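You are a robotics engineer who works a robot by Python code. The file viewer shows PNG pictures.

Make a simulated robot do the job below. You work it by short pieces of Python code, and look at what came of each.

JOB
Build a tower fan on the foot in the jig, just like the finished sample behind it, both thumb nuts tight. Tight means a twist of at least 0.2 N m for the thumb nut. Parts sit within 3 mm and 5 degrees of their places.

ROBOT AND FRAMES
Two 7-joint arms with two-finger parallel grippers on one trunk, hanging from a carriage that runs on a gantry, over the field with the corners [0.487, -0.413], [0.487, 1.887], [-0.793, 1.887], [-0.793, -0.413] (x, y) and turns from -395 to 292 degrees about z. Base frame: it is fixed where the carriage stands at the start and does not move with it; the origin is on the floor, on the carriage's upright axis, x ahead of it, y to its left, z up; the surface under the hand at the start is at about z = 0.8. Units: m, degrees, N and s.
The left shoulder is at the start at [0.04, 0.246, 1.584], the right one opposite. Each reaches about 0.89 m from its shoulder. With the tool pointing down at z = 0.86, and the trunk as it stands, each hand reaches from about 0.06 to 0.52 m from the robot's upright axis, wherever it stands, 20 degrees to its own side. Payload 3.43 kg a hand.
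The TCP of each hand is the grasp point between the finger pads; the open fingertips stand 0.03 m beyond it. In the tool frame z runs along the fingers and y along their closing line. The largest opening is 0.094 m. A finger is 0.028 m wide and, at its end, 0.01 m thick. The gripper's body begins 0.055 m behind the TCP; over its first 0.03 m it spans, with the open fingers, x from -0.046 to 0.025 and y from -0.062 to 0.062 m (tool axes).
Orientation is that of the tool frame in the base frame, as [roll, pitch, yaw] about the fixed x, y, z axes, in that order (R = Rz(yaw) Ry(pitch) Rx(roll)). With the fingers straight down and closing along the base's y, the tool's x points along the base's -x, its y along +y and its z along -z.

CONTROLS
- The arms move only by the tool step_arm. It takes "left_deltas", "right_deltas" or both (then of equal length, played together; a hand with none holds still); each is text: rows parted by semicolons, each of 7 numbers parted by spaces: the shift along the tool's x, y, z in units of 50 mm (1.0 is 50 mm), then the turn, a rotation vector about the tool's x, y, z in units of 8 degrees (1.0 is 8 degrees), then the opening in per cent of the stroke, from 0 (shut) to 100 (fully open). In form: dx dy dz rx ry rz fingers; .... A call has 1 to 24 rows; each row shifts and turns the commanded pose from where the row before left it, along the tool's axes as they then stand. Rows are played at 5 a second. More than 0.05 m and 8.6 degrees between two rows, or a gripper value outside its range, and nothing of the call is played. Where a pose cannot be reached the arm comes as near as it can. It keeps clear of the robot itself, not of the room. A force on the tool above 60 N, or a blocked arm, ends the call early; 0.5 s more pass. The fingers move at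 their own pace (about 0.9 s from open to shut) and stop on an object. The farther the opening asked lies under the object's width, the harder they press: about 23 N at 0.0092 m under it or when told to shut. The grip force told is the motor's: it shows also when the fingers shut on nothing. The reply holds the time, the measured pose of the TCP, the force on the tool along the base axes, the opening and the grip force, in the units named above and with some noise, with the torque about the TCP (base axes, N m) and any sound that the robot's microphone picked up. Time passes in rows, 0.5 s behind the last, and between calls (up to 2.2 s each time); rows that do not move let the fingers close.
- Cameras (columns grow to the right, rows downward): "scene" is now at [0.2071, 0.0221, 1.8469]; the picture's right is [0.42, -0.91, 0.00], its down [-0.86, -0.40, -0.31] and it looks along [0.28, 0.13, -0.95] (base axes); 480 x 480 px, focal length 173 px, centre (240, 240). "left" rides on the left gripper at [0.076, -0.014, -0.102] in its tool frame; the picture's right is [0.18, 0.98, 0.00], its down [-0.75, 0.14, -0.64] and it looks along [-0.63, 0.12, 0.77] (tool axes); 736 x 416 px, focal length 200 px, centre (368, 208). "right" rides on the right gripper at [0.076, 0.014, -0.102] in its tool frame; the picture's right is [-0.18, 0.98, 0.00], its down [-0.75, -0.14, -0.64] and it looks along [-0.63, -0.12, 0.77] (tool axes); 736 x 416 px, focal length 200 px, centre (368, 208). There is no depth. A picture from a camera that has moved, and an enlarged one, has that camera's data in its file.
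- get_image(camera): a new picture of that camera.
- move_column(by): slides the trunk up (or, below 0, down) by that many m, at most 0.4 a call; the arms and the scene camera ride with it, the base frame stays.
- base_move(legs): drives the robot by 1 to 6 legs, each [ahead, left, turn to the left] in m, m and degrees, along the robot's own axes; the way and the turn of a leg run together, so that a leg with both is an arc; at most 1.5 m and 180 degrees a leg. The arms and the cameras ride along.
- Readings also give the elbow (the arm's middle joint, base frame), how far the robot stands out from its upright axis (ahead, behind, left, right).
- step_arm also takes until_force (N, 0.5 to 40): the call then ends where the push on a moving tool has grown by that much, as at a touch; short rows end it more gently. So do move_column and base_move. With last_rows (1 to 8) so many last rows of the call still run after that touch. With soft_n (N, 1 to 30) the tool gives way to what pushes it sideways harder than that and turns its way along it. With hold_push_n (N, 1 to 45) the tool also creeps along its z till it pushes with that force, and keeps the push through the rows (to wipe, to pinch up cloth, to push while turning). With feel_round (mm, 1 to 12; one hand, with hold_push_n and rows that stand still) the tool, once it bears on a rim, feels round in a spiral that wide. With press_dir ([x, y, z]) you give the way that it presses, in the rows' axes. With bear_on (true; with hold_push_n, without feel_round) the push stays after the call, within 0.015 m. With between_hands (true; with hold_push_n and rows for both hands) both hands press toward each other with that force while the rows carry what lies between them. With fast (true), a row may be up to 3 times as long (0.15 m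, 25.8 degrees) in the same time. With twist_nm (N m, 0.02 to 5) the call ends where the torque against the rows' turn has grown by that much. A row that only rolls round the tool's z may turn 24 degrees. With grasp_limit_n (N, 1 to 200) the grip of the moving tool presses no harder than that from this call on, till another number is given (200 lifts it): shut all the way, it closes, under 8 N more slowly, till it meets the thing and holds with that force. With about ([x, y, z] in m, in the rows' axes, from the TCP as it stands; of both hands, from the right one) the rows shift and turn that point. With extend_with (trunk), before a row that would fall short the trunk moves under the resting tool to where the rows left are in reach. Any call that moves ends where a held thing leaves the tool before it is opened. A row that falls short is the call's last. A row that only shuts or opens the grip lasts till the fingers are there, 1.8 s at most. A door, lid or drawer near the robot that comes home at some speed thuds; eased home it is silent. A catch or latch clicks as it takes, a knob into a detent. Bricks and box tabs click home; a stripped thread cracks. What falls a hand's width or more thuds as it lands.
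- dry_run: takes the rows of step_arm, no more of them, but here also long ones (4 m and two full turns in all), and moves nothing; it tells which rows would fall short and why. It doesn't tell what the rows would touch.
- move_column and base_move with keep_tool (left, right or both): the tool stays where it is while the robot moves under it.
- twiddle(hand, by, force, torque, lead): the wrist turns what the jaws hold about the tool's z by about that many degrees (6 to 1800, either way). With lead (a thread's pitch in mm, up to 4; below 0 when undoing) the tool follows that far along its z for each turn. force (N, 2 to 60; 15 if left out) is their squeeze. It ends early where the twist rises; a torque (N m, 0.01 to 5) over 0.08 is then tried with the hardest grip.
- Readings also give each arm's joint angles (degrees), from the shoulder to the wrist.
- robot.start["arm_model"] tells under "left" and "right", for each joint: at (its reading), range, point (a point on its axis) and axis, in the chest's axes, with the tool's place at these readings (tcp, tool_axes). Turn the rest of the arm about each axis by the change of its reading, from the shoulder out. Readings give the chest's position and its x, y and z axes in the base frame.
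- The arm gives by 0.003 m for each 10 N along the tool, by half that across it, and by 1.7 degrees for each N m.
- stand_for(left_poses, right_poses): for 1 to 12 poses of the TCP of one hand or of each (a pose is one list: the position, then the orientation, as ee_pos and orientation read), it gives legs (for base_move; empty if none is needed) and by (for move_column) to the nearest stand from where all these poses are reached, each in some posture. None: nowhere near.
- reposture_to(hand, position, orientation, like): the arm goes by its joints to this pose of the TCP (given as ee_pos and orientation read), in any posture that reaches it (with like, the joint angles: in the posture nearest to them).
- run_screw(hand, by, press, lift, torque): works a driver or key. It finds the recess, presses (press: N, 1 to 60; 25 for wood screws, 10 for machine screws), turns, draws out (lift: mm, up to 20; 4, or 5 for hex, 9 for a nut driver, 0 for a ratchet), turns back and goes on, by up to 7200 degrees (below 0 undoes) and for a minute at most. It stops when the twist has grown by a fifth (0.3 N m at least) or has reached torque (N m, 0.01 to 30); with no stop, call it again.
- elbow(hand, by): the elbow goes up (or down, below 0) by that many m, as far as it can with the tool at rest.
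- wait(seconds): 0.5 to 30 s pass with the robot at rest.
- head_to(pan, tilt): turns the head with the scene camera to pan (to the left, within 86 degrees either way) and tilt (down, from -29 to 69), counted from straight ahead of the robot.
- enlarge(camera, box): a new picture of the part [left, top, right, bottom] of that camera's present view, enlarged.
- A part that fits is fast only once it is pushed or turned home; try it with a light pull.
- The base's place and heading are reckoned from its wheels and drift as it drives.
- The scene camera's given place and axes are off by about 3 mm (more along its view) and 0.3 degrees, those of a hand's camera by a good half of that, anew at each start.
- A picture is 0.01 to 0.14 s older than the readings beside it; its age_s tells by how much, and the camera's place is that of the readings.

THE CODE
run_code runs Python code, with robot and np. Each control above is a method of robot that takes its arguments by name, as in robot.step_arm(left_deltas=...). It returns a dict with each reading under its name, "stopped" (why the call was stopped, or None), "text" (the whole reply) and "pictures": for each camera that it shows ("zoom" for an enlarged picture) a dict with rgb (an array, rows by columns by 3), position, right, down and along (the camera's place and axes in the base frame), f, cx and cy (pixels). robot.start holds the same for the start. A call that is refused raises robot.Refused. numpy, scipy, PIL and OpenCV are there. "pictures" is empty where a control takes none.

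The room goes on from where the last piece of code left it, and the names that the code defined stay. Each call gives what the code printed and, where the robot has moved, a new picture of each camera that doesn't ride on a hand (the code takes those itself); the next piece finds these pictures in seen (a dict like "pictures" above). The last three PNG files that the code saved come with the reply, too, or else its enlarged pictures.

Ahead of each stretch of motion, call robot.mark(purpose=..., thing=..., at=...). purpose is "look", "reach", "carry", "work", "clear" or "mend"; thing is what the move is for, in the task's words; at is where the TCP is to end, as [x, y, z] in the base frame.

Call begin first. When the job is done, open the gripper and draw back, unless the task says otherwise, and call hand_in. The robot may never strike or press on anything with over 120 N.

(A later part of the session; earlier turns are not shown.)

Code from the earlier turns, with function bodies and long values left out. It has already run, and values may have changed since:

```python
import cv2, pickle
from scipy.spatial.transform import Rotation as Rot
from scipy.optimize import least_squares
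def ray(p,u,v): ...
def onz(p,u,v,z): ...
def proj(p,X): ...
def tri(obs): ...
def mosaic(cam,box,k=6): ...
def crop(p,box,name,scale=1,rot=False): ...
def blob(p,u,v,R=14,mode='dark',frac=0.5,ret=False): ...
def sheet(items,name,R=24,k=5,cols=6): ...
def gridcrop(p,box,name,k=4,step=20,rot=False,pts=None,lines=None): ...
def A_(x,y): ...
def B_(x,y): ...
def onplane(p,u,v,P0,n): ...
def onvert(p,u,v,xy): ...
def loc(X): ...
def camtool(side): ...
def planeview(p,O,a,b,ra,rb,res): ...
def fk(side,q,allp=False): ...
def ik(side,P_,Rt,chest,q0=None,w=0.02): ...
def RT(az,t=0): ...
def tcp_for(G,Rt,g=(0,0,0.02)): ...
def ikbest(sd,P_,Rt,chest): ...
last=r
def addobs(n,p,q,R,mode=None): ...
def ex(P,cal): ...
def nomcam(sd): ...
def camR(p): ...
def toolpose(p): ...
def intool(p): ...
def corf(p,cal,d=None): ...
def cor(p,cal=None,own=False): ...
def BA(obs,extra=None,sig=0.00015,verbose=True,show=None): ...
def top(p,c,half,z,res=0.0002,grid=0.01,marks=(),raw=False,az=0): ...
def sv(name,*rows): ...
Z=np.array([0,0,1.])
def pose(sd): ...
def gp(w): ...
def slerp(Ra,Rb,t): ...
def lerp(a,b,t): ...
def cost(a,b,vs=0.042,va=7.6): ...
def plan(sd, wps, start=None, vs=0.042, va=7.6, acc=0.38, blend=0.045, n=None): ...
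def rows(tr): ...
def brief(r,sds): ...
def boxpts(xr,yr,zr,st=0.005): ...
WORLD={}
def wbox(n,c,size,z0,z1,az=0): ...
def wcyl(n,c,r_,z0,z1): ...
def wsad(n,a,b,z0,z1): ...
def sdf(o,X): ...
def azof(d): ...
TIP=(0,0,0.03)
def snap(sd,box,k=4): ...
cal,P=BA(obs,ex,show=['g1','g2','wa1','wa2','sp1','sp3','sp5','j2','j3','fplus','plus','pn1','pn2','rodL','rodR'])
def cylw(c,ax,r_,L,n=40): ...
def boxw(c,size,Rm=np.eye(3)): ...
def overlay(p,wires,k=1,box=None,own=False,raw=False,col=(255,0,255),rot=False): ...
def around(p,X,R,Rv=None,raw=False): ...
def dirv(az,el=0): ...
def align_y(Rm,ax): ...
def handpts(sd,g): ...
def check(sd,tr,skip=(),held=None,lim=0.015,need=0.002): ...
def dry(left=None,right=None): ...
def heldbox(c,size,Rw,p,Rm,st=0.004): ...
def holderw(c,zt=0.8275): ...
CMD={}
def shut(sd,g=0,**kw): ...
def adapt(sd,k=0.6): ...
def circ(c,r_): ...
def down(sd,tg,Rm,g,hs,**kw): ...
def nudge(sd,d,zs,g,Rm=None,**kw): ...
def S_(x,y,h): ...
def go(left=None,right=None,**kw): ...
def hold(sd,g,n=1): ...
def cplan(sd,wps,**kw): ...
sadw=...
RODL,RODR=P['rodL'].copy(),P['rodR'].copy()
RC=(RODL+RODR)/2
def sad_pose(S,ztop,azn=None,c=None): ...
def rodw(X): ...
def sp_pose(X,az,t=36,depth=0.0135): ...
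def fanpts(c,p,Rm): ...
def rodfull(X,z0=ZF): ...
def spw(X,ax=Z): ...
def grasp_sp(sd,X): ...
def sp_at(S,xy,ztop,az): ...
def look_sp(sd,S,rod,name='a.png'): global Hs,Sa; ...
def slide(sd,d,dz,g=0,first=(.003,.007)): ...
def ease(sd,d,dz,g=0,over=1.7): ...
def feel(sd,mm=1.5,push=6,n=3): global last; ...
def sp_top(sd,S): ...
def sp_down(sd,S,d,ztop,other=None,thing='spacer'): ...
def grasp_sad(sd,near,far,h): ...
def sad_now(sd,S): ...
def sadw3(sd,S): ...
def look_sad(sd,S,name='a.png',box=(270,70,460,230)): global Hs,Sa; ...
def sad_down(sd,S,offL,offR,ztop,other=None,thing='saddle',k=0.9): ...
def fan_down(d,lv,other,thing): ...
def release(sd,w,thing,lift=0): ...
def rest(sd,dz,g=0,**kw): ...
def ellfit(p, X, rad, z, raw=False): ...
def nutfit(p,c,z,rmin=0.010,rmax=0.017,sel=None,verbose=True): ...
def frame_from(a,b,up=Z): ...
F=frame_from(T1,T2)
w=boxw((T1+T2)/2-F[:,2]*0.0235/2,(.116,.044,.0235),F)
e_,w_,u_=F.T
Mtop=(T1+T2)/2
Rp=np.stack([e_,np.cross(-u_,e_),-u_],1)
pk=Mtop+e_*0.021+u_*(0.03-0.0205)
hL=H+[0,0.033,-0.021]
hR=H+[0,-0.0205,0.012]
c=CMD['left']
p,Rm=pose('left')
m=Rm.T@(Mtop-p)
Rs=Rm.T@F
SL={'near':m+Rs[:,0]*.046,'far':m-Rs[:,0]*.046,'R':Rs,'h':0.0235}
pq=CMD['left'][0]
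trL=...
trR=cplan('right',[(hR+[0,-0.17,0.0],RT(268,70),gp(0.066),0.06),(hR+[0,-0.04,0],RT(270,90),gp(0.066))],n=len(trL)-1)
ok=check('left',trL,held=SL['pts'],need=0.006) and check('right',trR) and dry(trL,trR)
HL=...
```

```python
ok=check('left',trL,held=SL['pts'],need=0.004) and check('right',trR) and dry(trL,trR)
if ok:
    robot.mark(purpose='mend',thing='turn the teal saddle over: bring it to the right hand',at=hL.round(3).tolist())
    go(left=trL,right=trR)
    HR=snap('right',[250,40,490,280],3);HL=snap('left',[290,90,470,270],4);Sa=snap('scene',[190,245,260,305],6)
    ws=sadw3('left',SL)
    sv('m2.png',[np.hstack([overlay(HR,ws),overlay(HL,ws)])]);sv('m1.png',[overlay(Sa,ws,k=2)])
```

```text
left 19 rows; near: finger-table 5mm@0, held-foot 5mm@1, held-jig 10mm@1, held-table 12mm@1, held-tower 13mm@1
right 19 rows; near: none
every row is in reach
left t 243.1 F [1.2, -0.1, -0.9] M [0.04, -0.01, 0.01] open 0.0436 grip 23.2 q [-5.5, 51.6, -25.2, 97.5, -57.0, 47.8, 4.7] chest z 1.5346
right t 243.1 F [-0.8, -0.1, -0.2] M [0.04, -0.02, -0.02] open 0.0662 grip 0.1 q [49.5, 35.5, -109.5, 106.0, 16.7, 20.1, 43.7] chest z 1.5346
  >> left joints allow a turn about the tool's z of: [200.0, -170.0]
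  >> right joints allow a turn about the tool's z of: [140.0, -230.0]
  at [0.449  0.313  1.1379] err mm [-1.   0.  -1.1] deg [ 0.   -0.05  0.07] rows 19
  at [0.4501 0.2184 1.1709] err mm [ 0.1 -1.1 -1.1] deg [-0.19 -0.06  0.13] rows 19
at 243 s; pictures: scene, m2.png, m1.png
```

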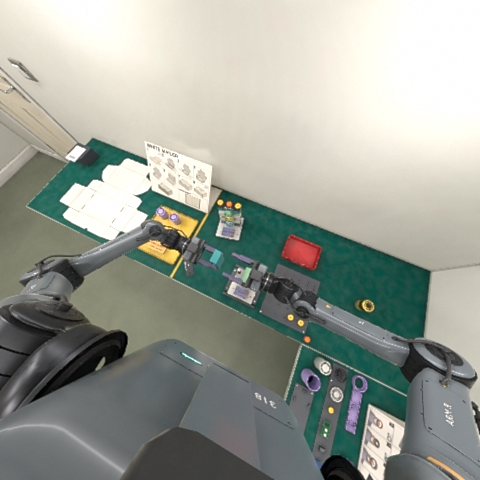

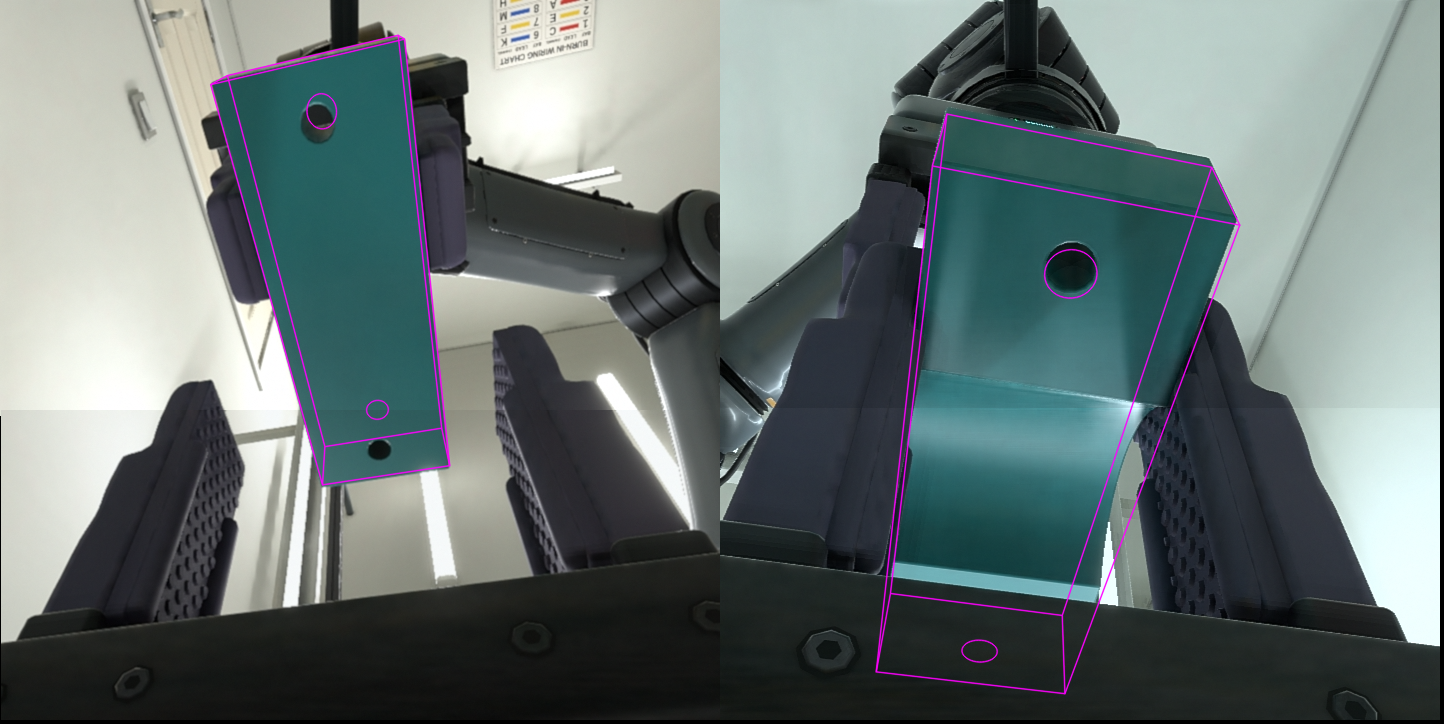

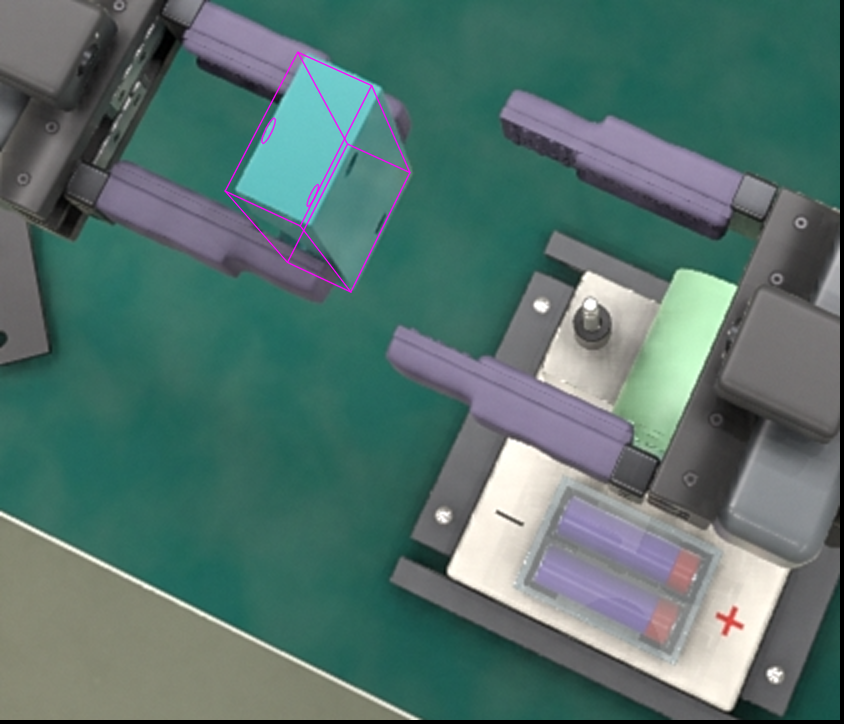

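```python
a,b,Rw=sad_now('left',SL);Mc=(a+b)/2
hr1=(318,122);hr2=blob(HR,379,450,R=18)
print(hr2)
# local coords: x toward lower (near) end, y = u x e, z = cut-out side normal ; flat face at z=-h
def L(x,y,z): return np.array([x,y,z])
def fitpose(obs,M0,R0,h0=0.0235):
    def f(v):
        Rr=Rot.from_rotvec(v[3:6]).as_matrix()@R0;o=[]
        for p,X,uv in obs:
            X=np.array([X[0],X[1],X[2]*(h0+v[6])]);Xw=M0+v[:3]+Rr@X;d=np.linalg.norm(Xw-np.array(p['position']))
            o+=list((proj(cor(p),Xw[None])[0]-uv)*d/p['f']*1000)
        return np.array(o)
    s=least_squares(f,np.zeros(7),x_scale=[1e-3]*3+[1e-2]*3+[1e-3]);print('res mm',np.round(s.fun,1),'d',np.round(s.x[:3]*1000,1),'rot',np.round(np.degrees(s.x[3:6]),2),'h',h0+s.x[6])
    return M0+s.x[:3],Rot.from_rotvec(s.x[3:6]).as_matrix()@R0,h0+s.x[6]
print(Rw)
for nm,p in (('HR',HR),('Sa',Sa),('HL',HL)):
    print(nm,[(sx,sy,sz,np.round(proj(cor(p),(Mc+Rw@[sx*.058,sy*.022,sz*.0235])[None])[0])) for sx in(1,-1) for sy in(1,-1) for sz in (0,-1)])
sv('m1.png',[cv2.resize(Sa['rgb'][10:160,90:230],None,fx=5,fy=5,interpolation=cv2.INTER_CUBIC)]);sv('m2.png',[cv2.resize(HR['rgb'][20:500,190:480],None,fx=2,fy=2,interpolation=cv2.INTER_CUBIC)])
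```

```text
(np.float64(379.3735632183908), np.float64(450.3074712643678))
[[ 0.0028 -1.     -0.0016]
 [-0.0016 -0.0016  1.    ]
 [-1.     -0.0028 -0.0016]]
HR [(1, 1, 0, array([398.,  35.])), (1, 1, -1, array([405.,  39.])), (1, -1, 0, array([227.,  76.])), (1, -1, -1, array([211.,  85.])), (-1, 1, 0, array([442., 428.])), (-1, 1, -1, array([450., 466.])), (-1, -1, 0, array([325., 447.])), (-1, -1, -1, array([323., 485.]))]
Sa [(1, 1, 0, array([144., 131.])), (1, 1, -1, array([175., 146.])), (1, -1, 0, array([174.,  72.])), (1, -1, -1, array([205.,  86.])), (-1, 1, 0, array([113.,  96.])), (-1, 1, -1, array([150., 113.])), (-1, -1, 0, array([149.,  26.])), (-1, -1, -1, array([186.,  43.]))]
HL [(1, 1, 0, array([212., 166.])), (1, 1, -1, array([227., 114.])), (1, -1, 0, array([520., 225.])), (1, -1, -1, array([492., 167.])), (-1, 1, 0, array([156., 672.])), (-1, 1, -1, array([170., 594.])), (-1, -1, 0, array([345., 694.])), (-1, -1, -1, array([342., 615.]))]
at 243 s; pictures: m1.png, m2.png
```

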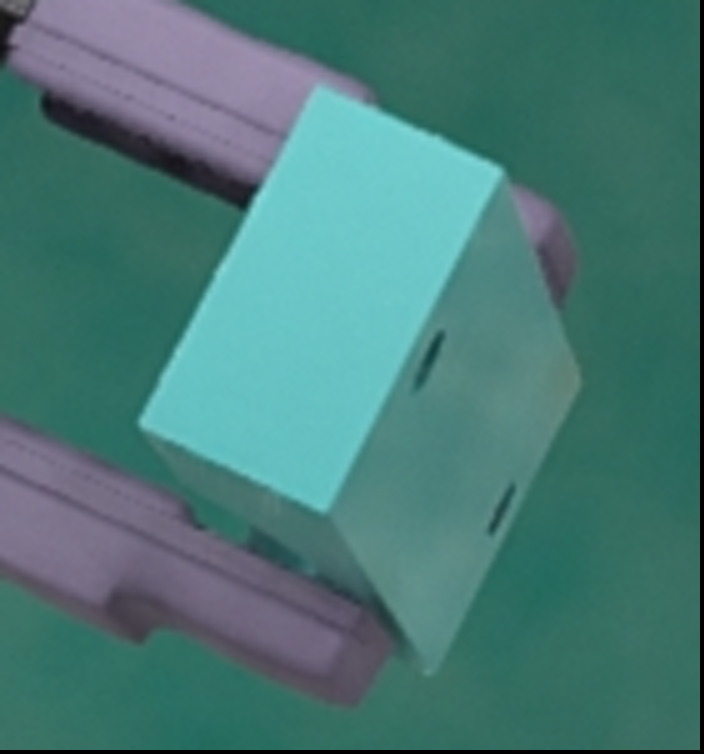

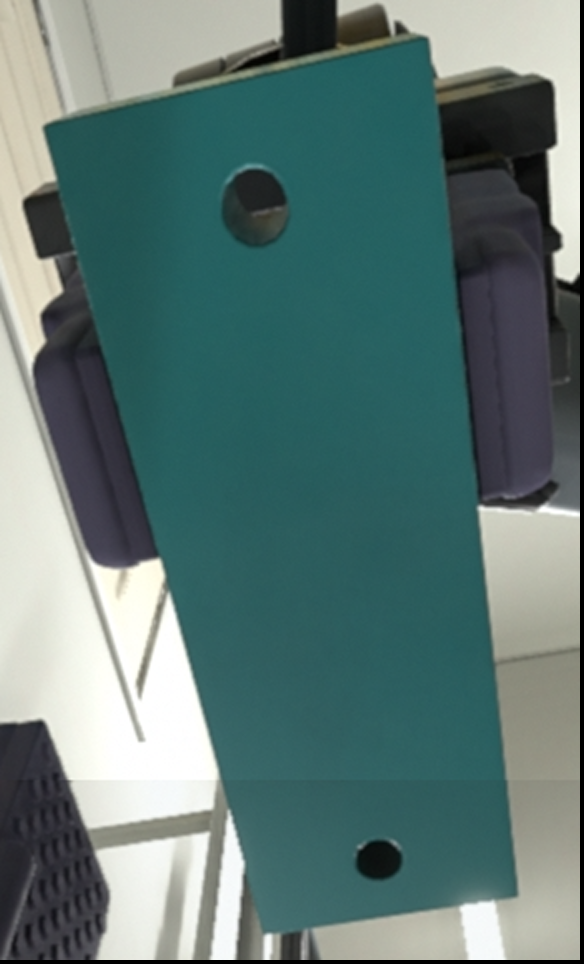

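```python
S_=lambda u,v:np.array([90+u/5,10+v/5]);R_=lambda u,v:np.array([190+u/2,20+v/2])
obs=[(Sa,(-.058,-.022,0),S_(318,85)),(Sa,(-.058,-.022,-1),S_(505,170)),(Sa,(-.058,.022,-1),S_(329,513)),(Sa,(-.058,.022,0),S_(138,425)),(Sa,(.058,.022,-1),S_(430,677)),(Sa,(.058,-.022,-1),S_(582,381)),
(Sa,(-.046,0,-1),S_(430,360)),(Sa,(.046,0,-1),S_(502,509)),
(HR,(.058,-.022,-1),R_(45,126)),(HR,(.058,.022,-1),R_(428,38)),(HR,(-.058,.022,-1),R_(518,896)),(HR,(-.058,-.022,-1),R_(264,933)),(HR,(.046,0,-1),R_(255,205)),(HR,(-.046,0,-1),R_(379,859)),
(HL,(.046,0,0),np.array([351,267.]))]
M1,R1,h1_=fitpose(obs,Mc,Rw)
Fc=M1-R1[:,2]*h1_;print(Fc,R1)
# left finger's upper edge along the saddle
p,Rm=pose('left');print(R1.T@(p+Rm@[-.014,0,.03]-Fc))
```

```text
res mm [ 0.2 -0.1 -0.3 -0.2 -0.7  0.5 -0.1  0.6  0.1  0.6 -0.2  0.4 -0.6  0.5
 -0.5  0.7 -1.  -0.2  0.  -0.4 -0.3  0.5 -0.8  0.7 -0.3  0.3 -0.6  0.1
  0.2  0.7] d [ 0.6 -1.8 -0. ] rot [ 0.9   0.33 -0.28] h 0.02323620972528281
[0.4494 0.2797 1.1597] [[-0.0029 -1.      0.0034]
 [ 0.0141  0.0033  0.9999]
 [-0.9999  0.003   0.0141]]
[0.0078 0.0004 0.0032]
at 243 s; pictures: none, as the robot has not moved
```

```python
Rg=np.stack([R1[:,0],np.cross(R1[:,2],R1[:,0]),R1[:,2]],1)
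gR=Fc-R1[:,0]*0.011+R1[:,2]*(0.0098-0.03)
p,_=pose('right');off=0.6*(CMD['right'][0]-p)
trR=cplan('right',[(gR+off,Rg,gp(0.058))],vs=0.02)
print(gR,len(trR))
robot.mark(purpose='mend',thing='take the teal saddle over from its flat side',at=gR.round(3).tolist())
r=go(right=trR,until_force=6,grasp_limit_n=200)
p,Rm=pose('right');print(R1.T@(p+Rm@[0,0,.03]-Fc))
Sa=snap('scene',[200,240,250,280],6);HR=snap('right',[260,40,490,270],3)
w=boxw(M1-R1[:,2]*h1_/2,(.116,.044,h1_),R1)
sv('m1.png',[np.hstack([overlay(Sa,w,k=2.875)[:690],overlay(HR,w)])])
```

```text
[0.4494 0.2593 1.1704] 6
right t 245.9 F [1.3, 0.5, 0.9] M [0.0, 0.03, -0.01] open 0.0586 grip 0.1 q [48.3, 29.0, -108.6, 102.1, 17.5, 18.0, 44.7] chest z 1.5366
  >> right joints allow a turn about the tool's z of: [170.0, -230.0]
  at [0.4505 0.2608 1.17  ] err mm [ 1.1  1.  -0.9] deg [-0.06  0.12  0.15] rows 5
[-0.0105 -0.001   0.0113]
at 246 s; pictures: scene, m1.png
```

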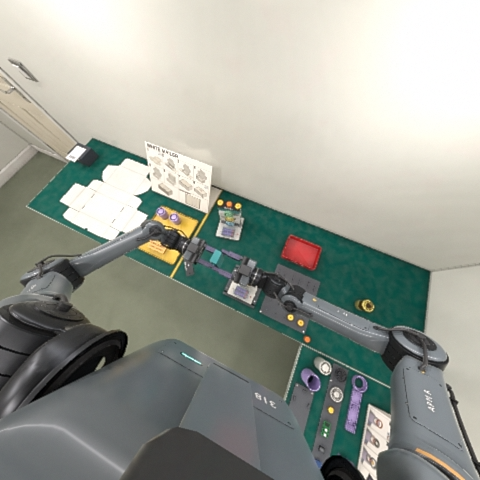

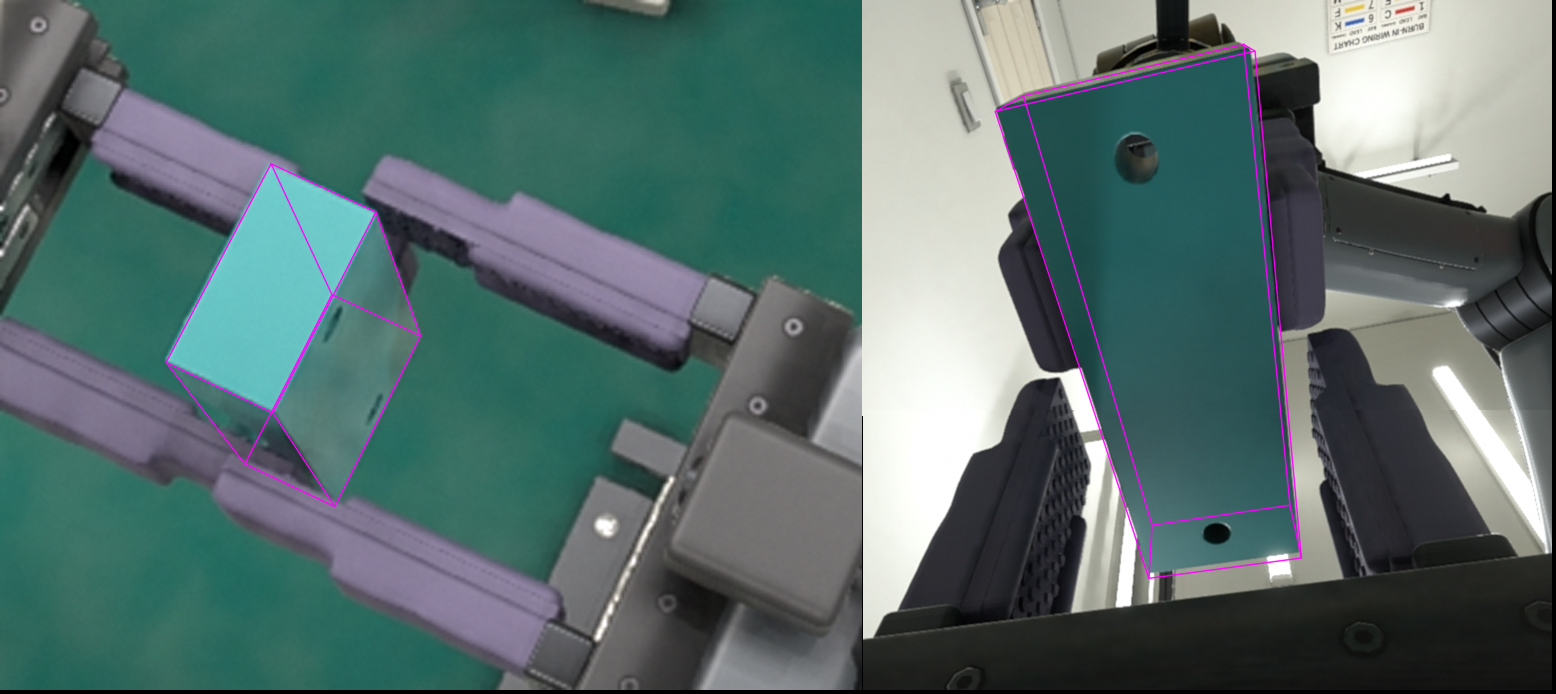

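```python
c=CMD['right'];pq=c[0]+np.array([-0.001,-0.001,0.0005])
r=go(right=[c,(pq,c[1],gp(0.05)),(pq,c[1],0),(pq,c[1],0)])
print(r['left_ft_force'],r['left_opening'],r['left_grasp_force'])
p,Rm=pose('right');print(R1.T@(p+Rm@[0,0,.03]-Fc))
HR=snap('right',[260,40,490,270],3)
sv('m1.png',[overlay(HR,w)])
```

```text
right t 247.2 F [-1.4, 0.1, 0.6] M [0.03, 0.01, -0.02] open 0.0434 grip 23.3 q [48.3, 29.2, -108.5, 102.4, 17.5, 18.0, 44.6] chest z 1.5366
  >> left_mean force: [0.28, 0.0, -0.21]
  >> right_mean force: [-0.66, 0.24, 0.0]
  >> right joints allow a turn about the tool's z of: [170.0, -230.0]
  at [0.4496 0.2598 1.1726] err mm [0.8 0.7 1.6] deg [0.03 0.1  0.23] rows 3
[0.4, -0.1, -0.2] 0.0436 22.7
[-0.0132 -0.      0.0103]
at 247 s; pictures: scene, m1.png
```

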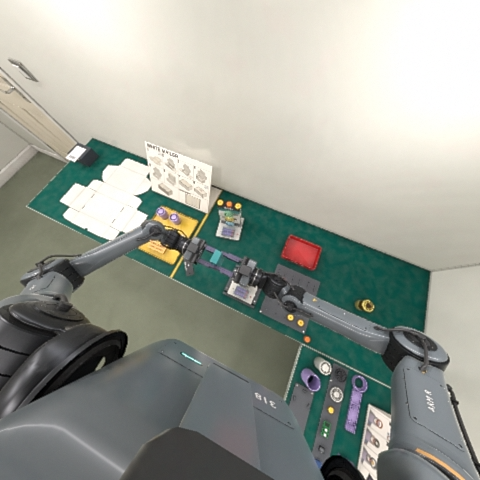

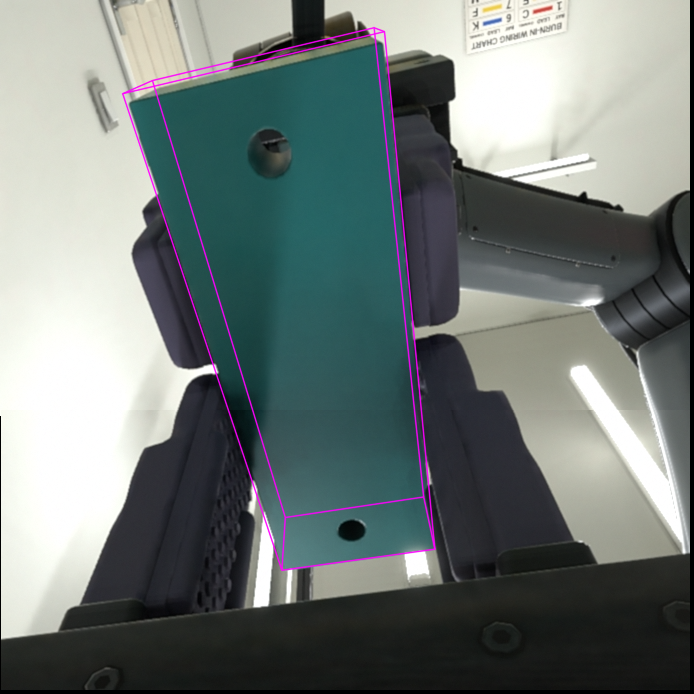

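```python
p,Rm=pose('right');m=Rm.T@(Fc-p);m[1]=0;m[0]-=0.0007
Rs=np.array([[1,0,0],[0,-1,0],[0,0,-1.]])
SR={'near':m+Rs[:,0]*.046,'far':m-Rs[:,0]*.046,'R':Rs,'h':0.0235}
SR['pts']=boxpts((-.058,.058),(-.022,.022),(-.0235,0),.004)@Rs.T+m
hov,Rh=sad_pose(SR,1.026+0.007+0.0235,azn=azof(RODR-RODL));print(m,hov,Rh)
robot.mark(purpose='clear',thing='teal saddle (now in the right hand)',at=CMD['left'][0].round(3).tolist())
c=CMD['left'];r=go(left=[c,(c[0],c[1],gp(0.066))]);print(r['right_opening'],r['right_grasp_force'])
PC=(P['pn1']+P['pn2'])/2;azp=azof(P['pn1']-P['pn2']);Rpn=RT(azp,0);hp=tcp_for(np.r_[PC[:2],0.84],Rpn,TIP)
pl=CMD['left'][0];pr=CMD['right'][0]
trL=cplan('left',[(pl+[0,0.07,0],RT(90,90),gp(0.066),0.03),(hp+[0.01,-0.01,0.11],RT(50,20),gp(0.066),0.06),(hp,Rpn,gp(0.066))])
trR=cplan('right',[(pr+[0.008,-0.04,-0.005],RT(270,50),0,0.03),(hov+[0,0,0.03],Rh,0,0.02),(hov,Rh,0)],vs=0.03,va=6.2,acc=0.3)
trR=[trR[0]]*3+trR
print(len(trL),len(trR))
ok=check('left',trL) and check('right',trR,held=SR['pts'],need=0.005) and dry(trL,trR)
for i in range(8):
    a_,b_=trL[i],trR[i];X=(SR['pts']@b_[1].T+b_[0]-a_[0])@a_[1];Fg=handpts('left',gp(0.066))['finger']
    print(i,round(X[:,2].min()*1000),end='; ')
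```

```text
[0.0125 0.     0.0197] [0.4664 0.1798 1.0762] [[ 0.0009 -1.      0.    ]
 [-1.     -0.0009  0.    ]
 [ 0.      0.     -1.    ]]
left t 248.0 F [-0.7, -0.2, -0.2] M [-0.01, 0.03, 0.03] open 0.0658 grip 0.1 q [-5.4, 51.5, -25.3, 97.4, -57.0, 47.8, 4.6] chest z 1.5366
  >> left_mean force: [-0.08, -0.01, -0.08]
  >> right_mean force: [-0.23, 0.25, -0.22]
  >> left joints allow a turn about the tool's z of: [200.0, -170.0]
  at [0.4489 0.3127 1.1376] err mm [-0.7 -0.3 -1. ] deg [ 0.06 -0.01  0.06] rows 1
0.0434 23.3
18 23
left 17 rows; near: none
right 22 rows; near: held-rodL 7mm@22, held-rodR 7mm@22
every row is in reach
0 10; 1 26; 2 58; 3 78; 4 73; 5 62; 6 48; 7 30;
at 248 s; pictures: scene
```

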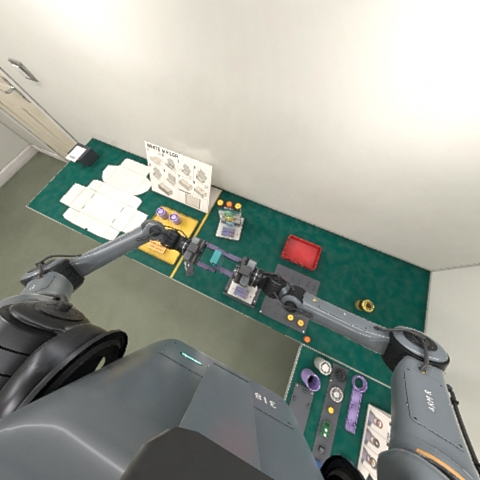

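```python
from scipy.spatial import cKDTree
HP=np.vstack(list(handpts('left',gp(0.066)).values()));T=cKDTree(HP)
d=[T.query((SR['pts']@trR[i][1].T+trR[i][0]-trL[min(i,len(trL)-1)][0])@trL[min(i,len(trL)-1)][1])[0].min() for i in range(len(trR))]
print(np.round(np.array(d)*1000))
if ok and min(d[2:])>0.02:
    robot.mark(purpose='carry',thing='teal saddle',at=hov.round(3).tolist())
    r=go(left=trL,right=trR)
    a,b,Rw=sad_now('right',SR);print(a,b,Rw[:,2])
    HR=snap('right',[280,40,470,250],4)
    sv('m1.png',[overlay(HR,sadw3('right',SR)+rodw(RODL)+rodw(RODR))])
```

```text
[ 10.  10.  30.  55.  67.  82. 103. 127. 152. 179. 186. 193. 197. 198.
 190. 189. 192. 197. 203. 210. 215. 215. 215.]
left t 252.9 F [1.1, 0.3, -1.0] M [0.0, -0.01, -0.02] open 0.0658 grip 0.1 q [9.7, 56.8, -63.0, 88.2, -38.0, -31.3, -45.8] chest z 1.5374
right t 252.9 F [0.6, 0.4, -0.9] M [0.01, 0.0, 0.02] open 0.0434 grip 22.7 q [80.3, -2.8, -116.9, 96.6, -64.9, -12.4, 98.9] chest z 1.5374
  >> left joints allow a turn about the tool's z of: [140.0, -350.0]
  >> right joints allow a turn about the tool's z of: [80.0, -290.0]
  at [0.3994 0.5024 0.8703] err mm [-2.  -0.8  0.3] deg [ 0.09  0.03 -0.04] rows 22
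  at [0.4669 0.1806 1.0762] err mm [0.5 0.8 0.1] deg [-0.1   0.09  0.02] rows 22
[0.467  0.1221 1.0567] [0.4669 0.2141 1.0565] [0.0016 0.0017 1.    ]
at 253 s; pictures: scene, m1.png
```

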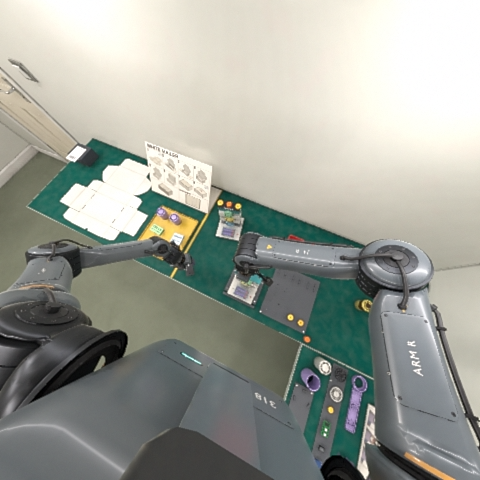

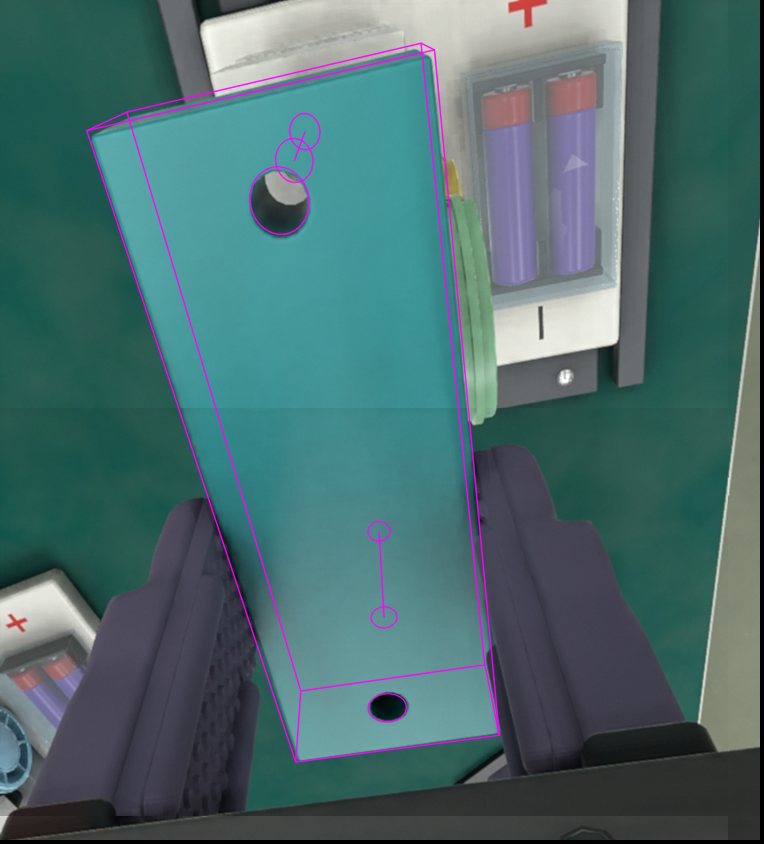

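```python
Sa=snap('scene',[225,250,275,300],6)
Hh=snap('right',[330,60,375,110],6)
ws=sadw3('right',SR)
a,b,Rw=sad_now('right',SR)
ws2=circ(a,.0039)+circ(a-[0,0,.0235],.0039)+circ(np.r_[RODR[:2],1.026],.0022)+circ(np.r_[RODR[:2],0.9815],.007)
sv('m1.png',[np.hstack([overlay(Sa,ws,k=2.5),overlay(Hh,ws2,k=2.5)])])
sv('m2.png',[top(Sa,RC,(0.04,0.07),1.0566,res=0.00012,grid=0.005,marks=[(*a[:2],.0039),(*b[:2],.0039)])])
```

```text
at 253 s; pictures: m1.png, m2.png
```

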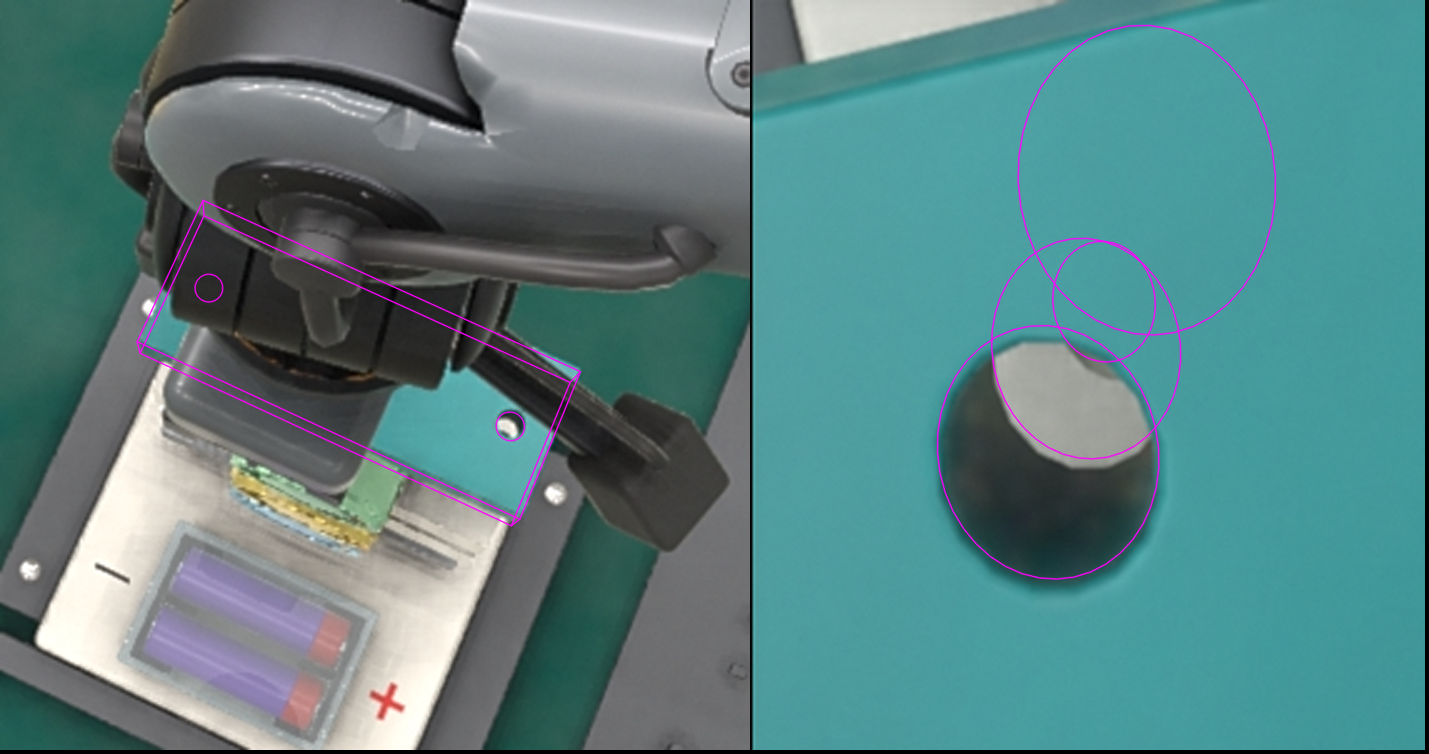

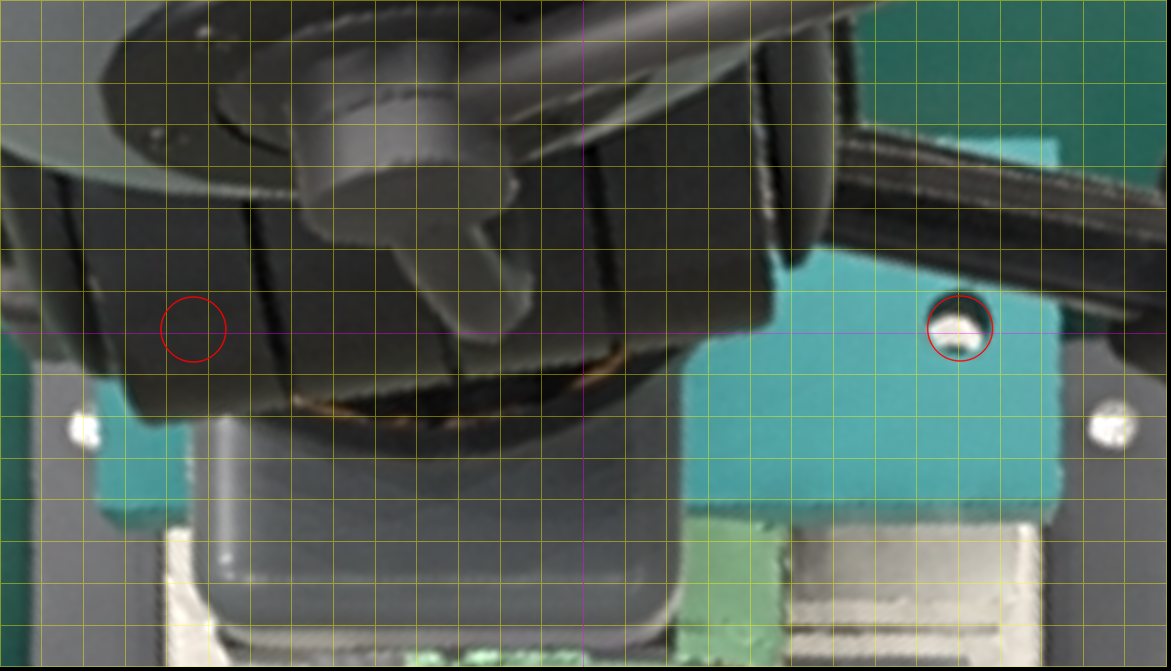

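```python
X,rr=ellfit(Sa,a,0.0039,1.0566);print('near',np.round((X-np.r_[RODR[:2],1.0566])*1000,2),rr)
ims=[top(Sa,(RC[0]-0.022,RC[1]+0.053),0.008,1.0566,res=0.00004,grid=0.002),top(Sa,(RC[0]-0.022,RC[1]-0.053),0.008,1.0566,res=0.00004,grid=0.002),top(Sa,RODR,0.008,1.0566,res=0.00004,grid=0.002,marks=[(*X[:2],rr)])]
sv('m2.png',[np.hstack(ims)])
h1=blob(HR,280,203,R=55,mode='dark');h2=blob(HR,388,707,R=32)
print(h2,onz(cor(HR),*h2,b[2])-np.r_[RODL[:2],b[2]])
Xn,rn=ellfit(HR,a,0.0039,a[2]);Xf,rf=ellfit(HR,b,0.0039,b[2]);print(Xn-np.r_[RODR[:2],a[2]],rn,Xf-np.r_[RODL[:2],b[2]],rf)
```

```text
near [1.64 0.83 0.  ] 0.0036149999999999993
(np.float64(388.67028985507244), np.float64(706.7801932367149)) [0.0002 0.0005 0.    ]
[0.0006 0.0012 0.    ] 0.003914999999999998 [0.0002 0.0006 0.    ] 0.0038149999999999985
at 253 s; pictures: m2.png
```

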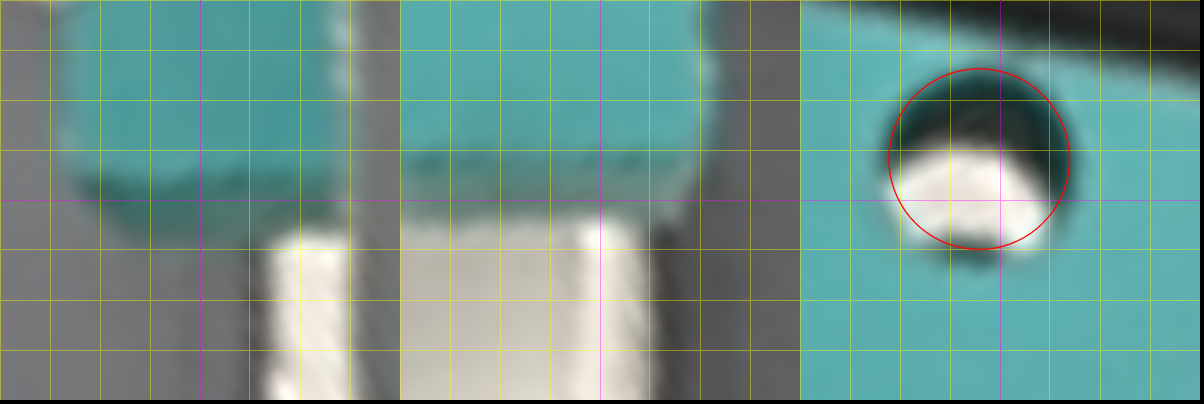

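```python
HL=snap('left',[280,70,470,240],5)
wp=sadw(P['pn1']*[1,1,0]+[0,0,0.806],P['pn2']*[1,1,0]+[0,0,0.806],0.006)+cylw(np.r_[PC[:2],0.806],Z,0.003,0.012)
sv('m1.png',[overlay(HL,wp)])
Sp=snap('scene',[170,245,210,285],6)
sv('m2.png',[overlay(Sp,wp,k=3)])
```

```text
at 253 s; pictures: m1.png, m2.png
```

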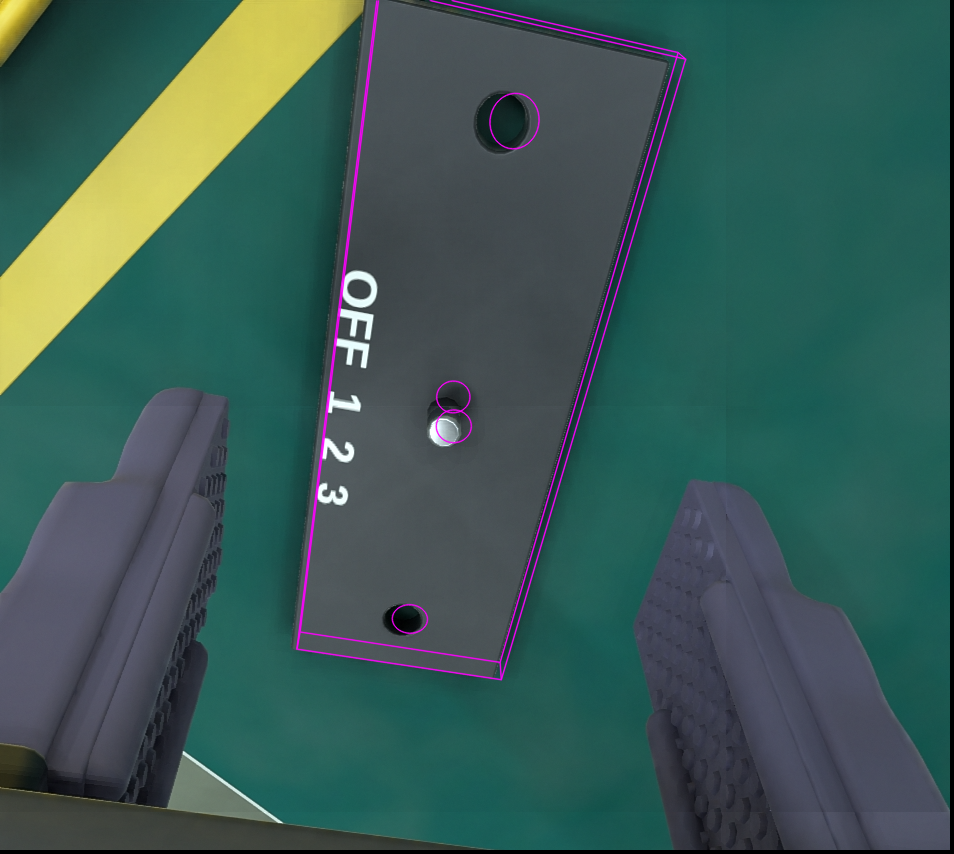

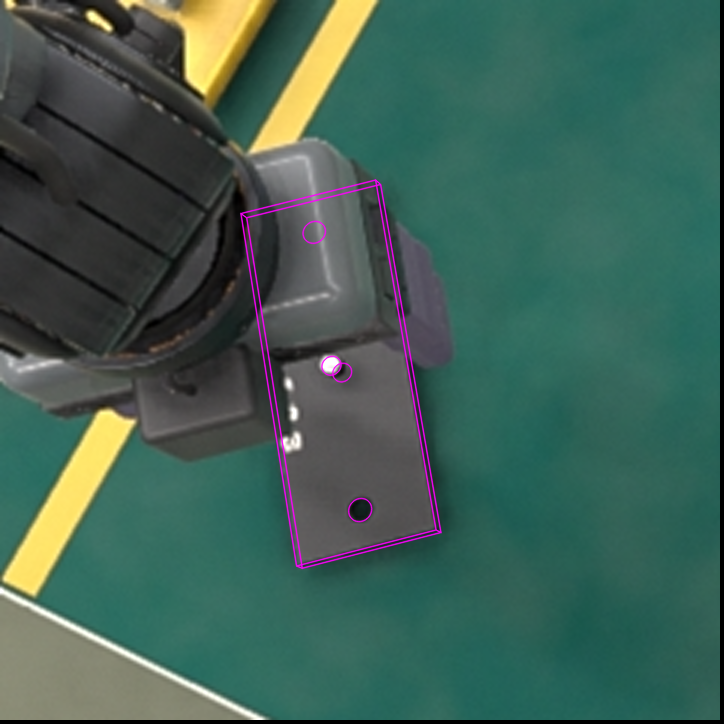

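```python
Q1,r1=ellfit(HL,P['pn1']+[-0.001,0.001,0],0.0039,0.806);Q2,r2=ellfit(HL,P['pn2']+[-0.001,0.001,0],0.0039,0.806)
print(Q1,r1,Q2,r2,np.linalg.norm(Q1-Q2),azof(Q1-Q2))
s2=blob(Sp,360/3,510/3,R=9);print(tri([(cor(Sp),*s2),(cor(HL),*proj(cor(HL),Q2[None])[0])]))
sp_=blob(Sp,330/3,366/3,R=8,mode='bright');print(tri([(cor(Sp),*sp_),(cor(HL),444,432)]))
p,Rm=pose('left');print(p,last['left_ee_pos'])
azp=azof(Q1-Q2);Rpn=RT(azp,0);PCh=(Q1+Q2)/2
gpn=tcp_for(np.r_[PCh[:2],0.8025],Rpn,TIP)
trL=cplan('left',[(gpn,Rpn,gp(0.058))],vs=0.02);print(len(trL),gpn,CMD['left'][0])
```

```text
[0.4352 0.5334 0.806 ] 0.004114999999999999 [0.3644 0.475  0.806 ] 0.003914999999999998 0.09176752454642349 39.499111729456786
(array([0.3652, 0.4747, 0.8061]), [0.82, 0.82])
(array([0.4007, 0.5038, 0.8136]), [0.84, 0.84])
[0.3994 0.5024 0.8703] [0.4003, 0.5022, 0.8695]
6 [0.3998 0.5042 0.8325] [0.4006 0.5029 0.8701]
at 253 s; pictures: none, as the robot has not moved
```

```python
trL=cplan('left',[(gpn+[0.0007,0.0003,0],Rpn,gp(0.058))],vs=0.02)
r=sad_down('right',SR,(0.45,0.8),(1.15,0.8),1.005,other={'left':trL},thing='teal saddle')
HR=snap('right',[280,40,470,250],4)
sv('m1.png',[overlay(HR,sadw3('right',SR)+rodw(RODL)+rodw(RODR))])
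```

```text
left t 255.1 F [-0.4, 1.0, -0.5] M [0.01, 0.01, -0.01] open 0.0585 grip 0.0 q [10.1, 52.9, -64.1, 81.1, -35.2, -29.3, -49.6] chest z 1.5374
right t 255.1 F [-0.6, -0.4, 0.8] M [0.03, 0.05, 0.01] open 0.0434 grip 22.3 q [77.8, -3.2, -118.4, 93.7, -63.2, -13.7, 97.1] chest z 1.5374
  >> left joints allow a turn about the tool's z of: [160.0, -340.0]
  >> right joints allow a turn about the tool's z of: [80.0, -290.0]
  >> stopped in row 4 (right hand): the force on the tool changed by as much as was asked; the commanded pose now lies on the row's line, as far along as the tool got
  STOPPED stopped in row 4 (right hand): the force on the tool changed by as much as was asked; the commanded pose now lies on the row's line, as far along as the tool got
  at [0.4021 0.504  0.8403] err mm [ 1.6 -0.5  7.8] deg [ 0.03  0.2  -0.24] rows 7
  at [0.467  0.1799 1.0551] err mm [ 1.1  0.5 32.9] deg [-0.2   0.09 -0.24] rows 7
holes [0.4663 0.1214 1.0356] [0.4672 0.2134 1.0353] to go 0.030450417043846434
at 259 s; pictures: scene, m1.png
```

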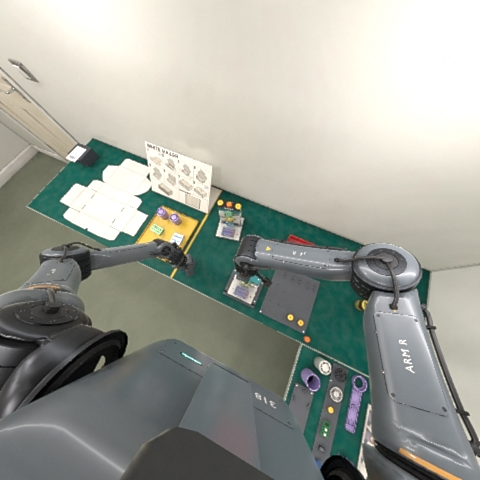

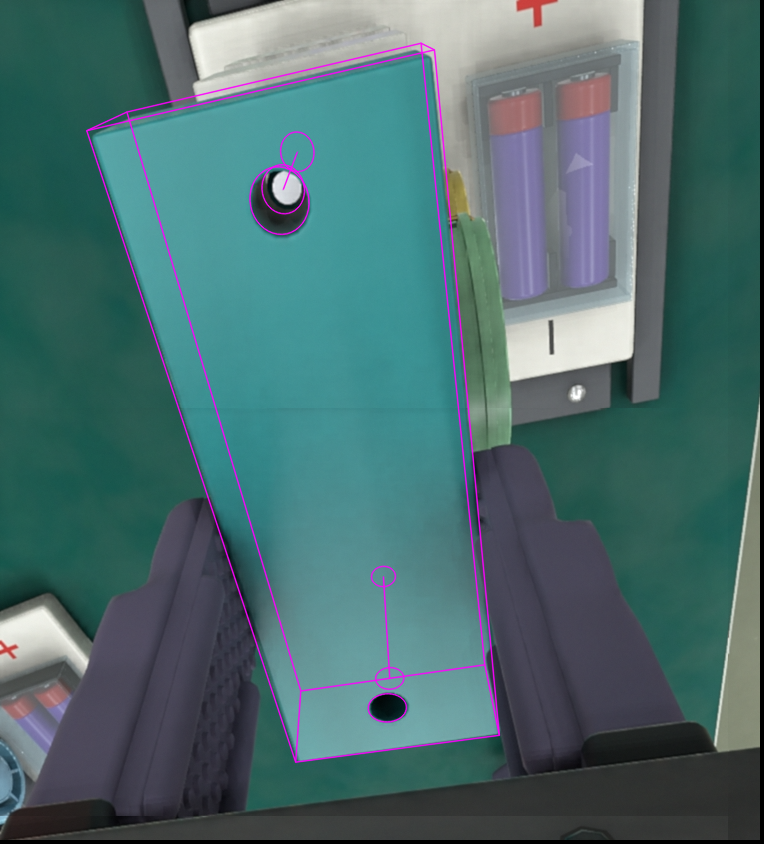

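```python
a,b,Rw=sad_now('right',SR);print(a,b)
Sa=snap('scene',[225,250,275,300],6);Hh=snap('right',[330,66,375,111],6)
zt=a[2]
ims=[top(Sa,(RC[0]-0.022,RC[1]+0.053),0.008,zt,res=0.00004,grid=0.002),top(Sa,(RC[0]-0.022,RC[1]-0.053),0.008,zt,res=0.00004,grid=0.002),top(Sa,RODR,0.008,zt,res=0.00004,grid=0.002)]
ims2=[top(Hh,RODR,0.008,zt,res=0.00004,grid=0.002),top(Hh,RODR,0.008,1.026,res=0.00004,grid=0.002),top(Sa,RODR,0.008,1.026,res=0.00004,grid=0.002)]
sv('m2.png',[np.hstack(ims),np.hstack(ims2)])
print(ellfit(Sa,a,0.0039,zt)[0]-np.r_[RODR[:2],zt],ellfit(Hh,a,0.0039,zt)[0]-np.r_[RODR[:2],zt],ellfit(Hh,np.r_[RODR[:2],1.026],0.002,1.026),RODR)
```

```text
[0.4663 0.1214 1.0356] [0.4672 0.2134 1.0353]
[0.0006 0.0006 0.    ] [-0.      0.0004  0.    ] (array([0.4659, 0.1214, 1.026 ]), np.float64(0.002)) [0.4664 0.1214 1.0262]
at 259 s; pictures: none, as the robot has not moved
```

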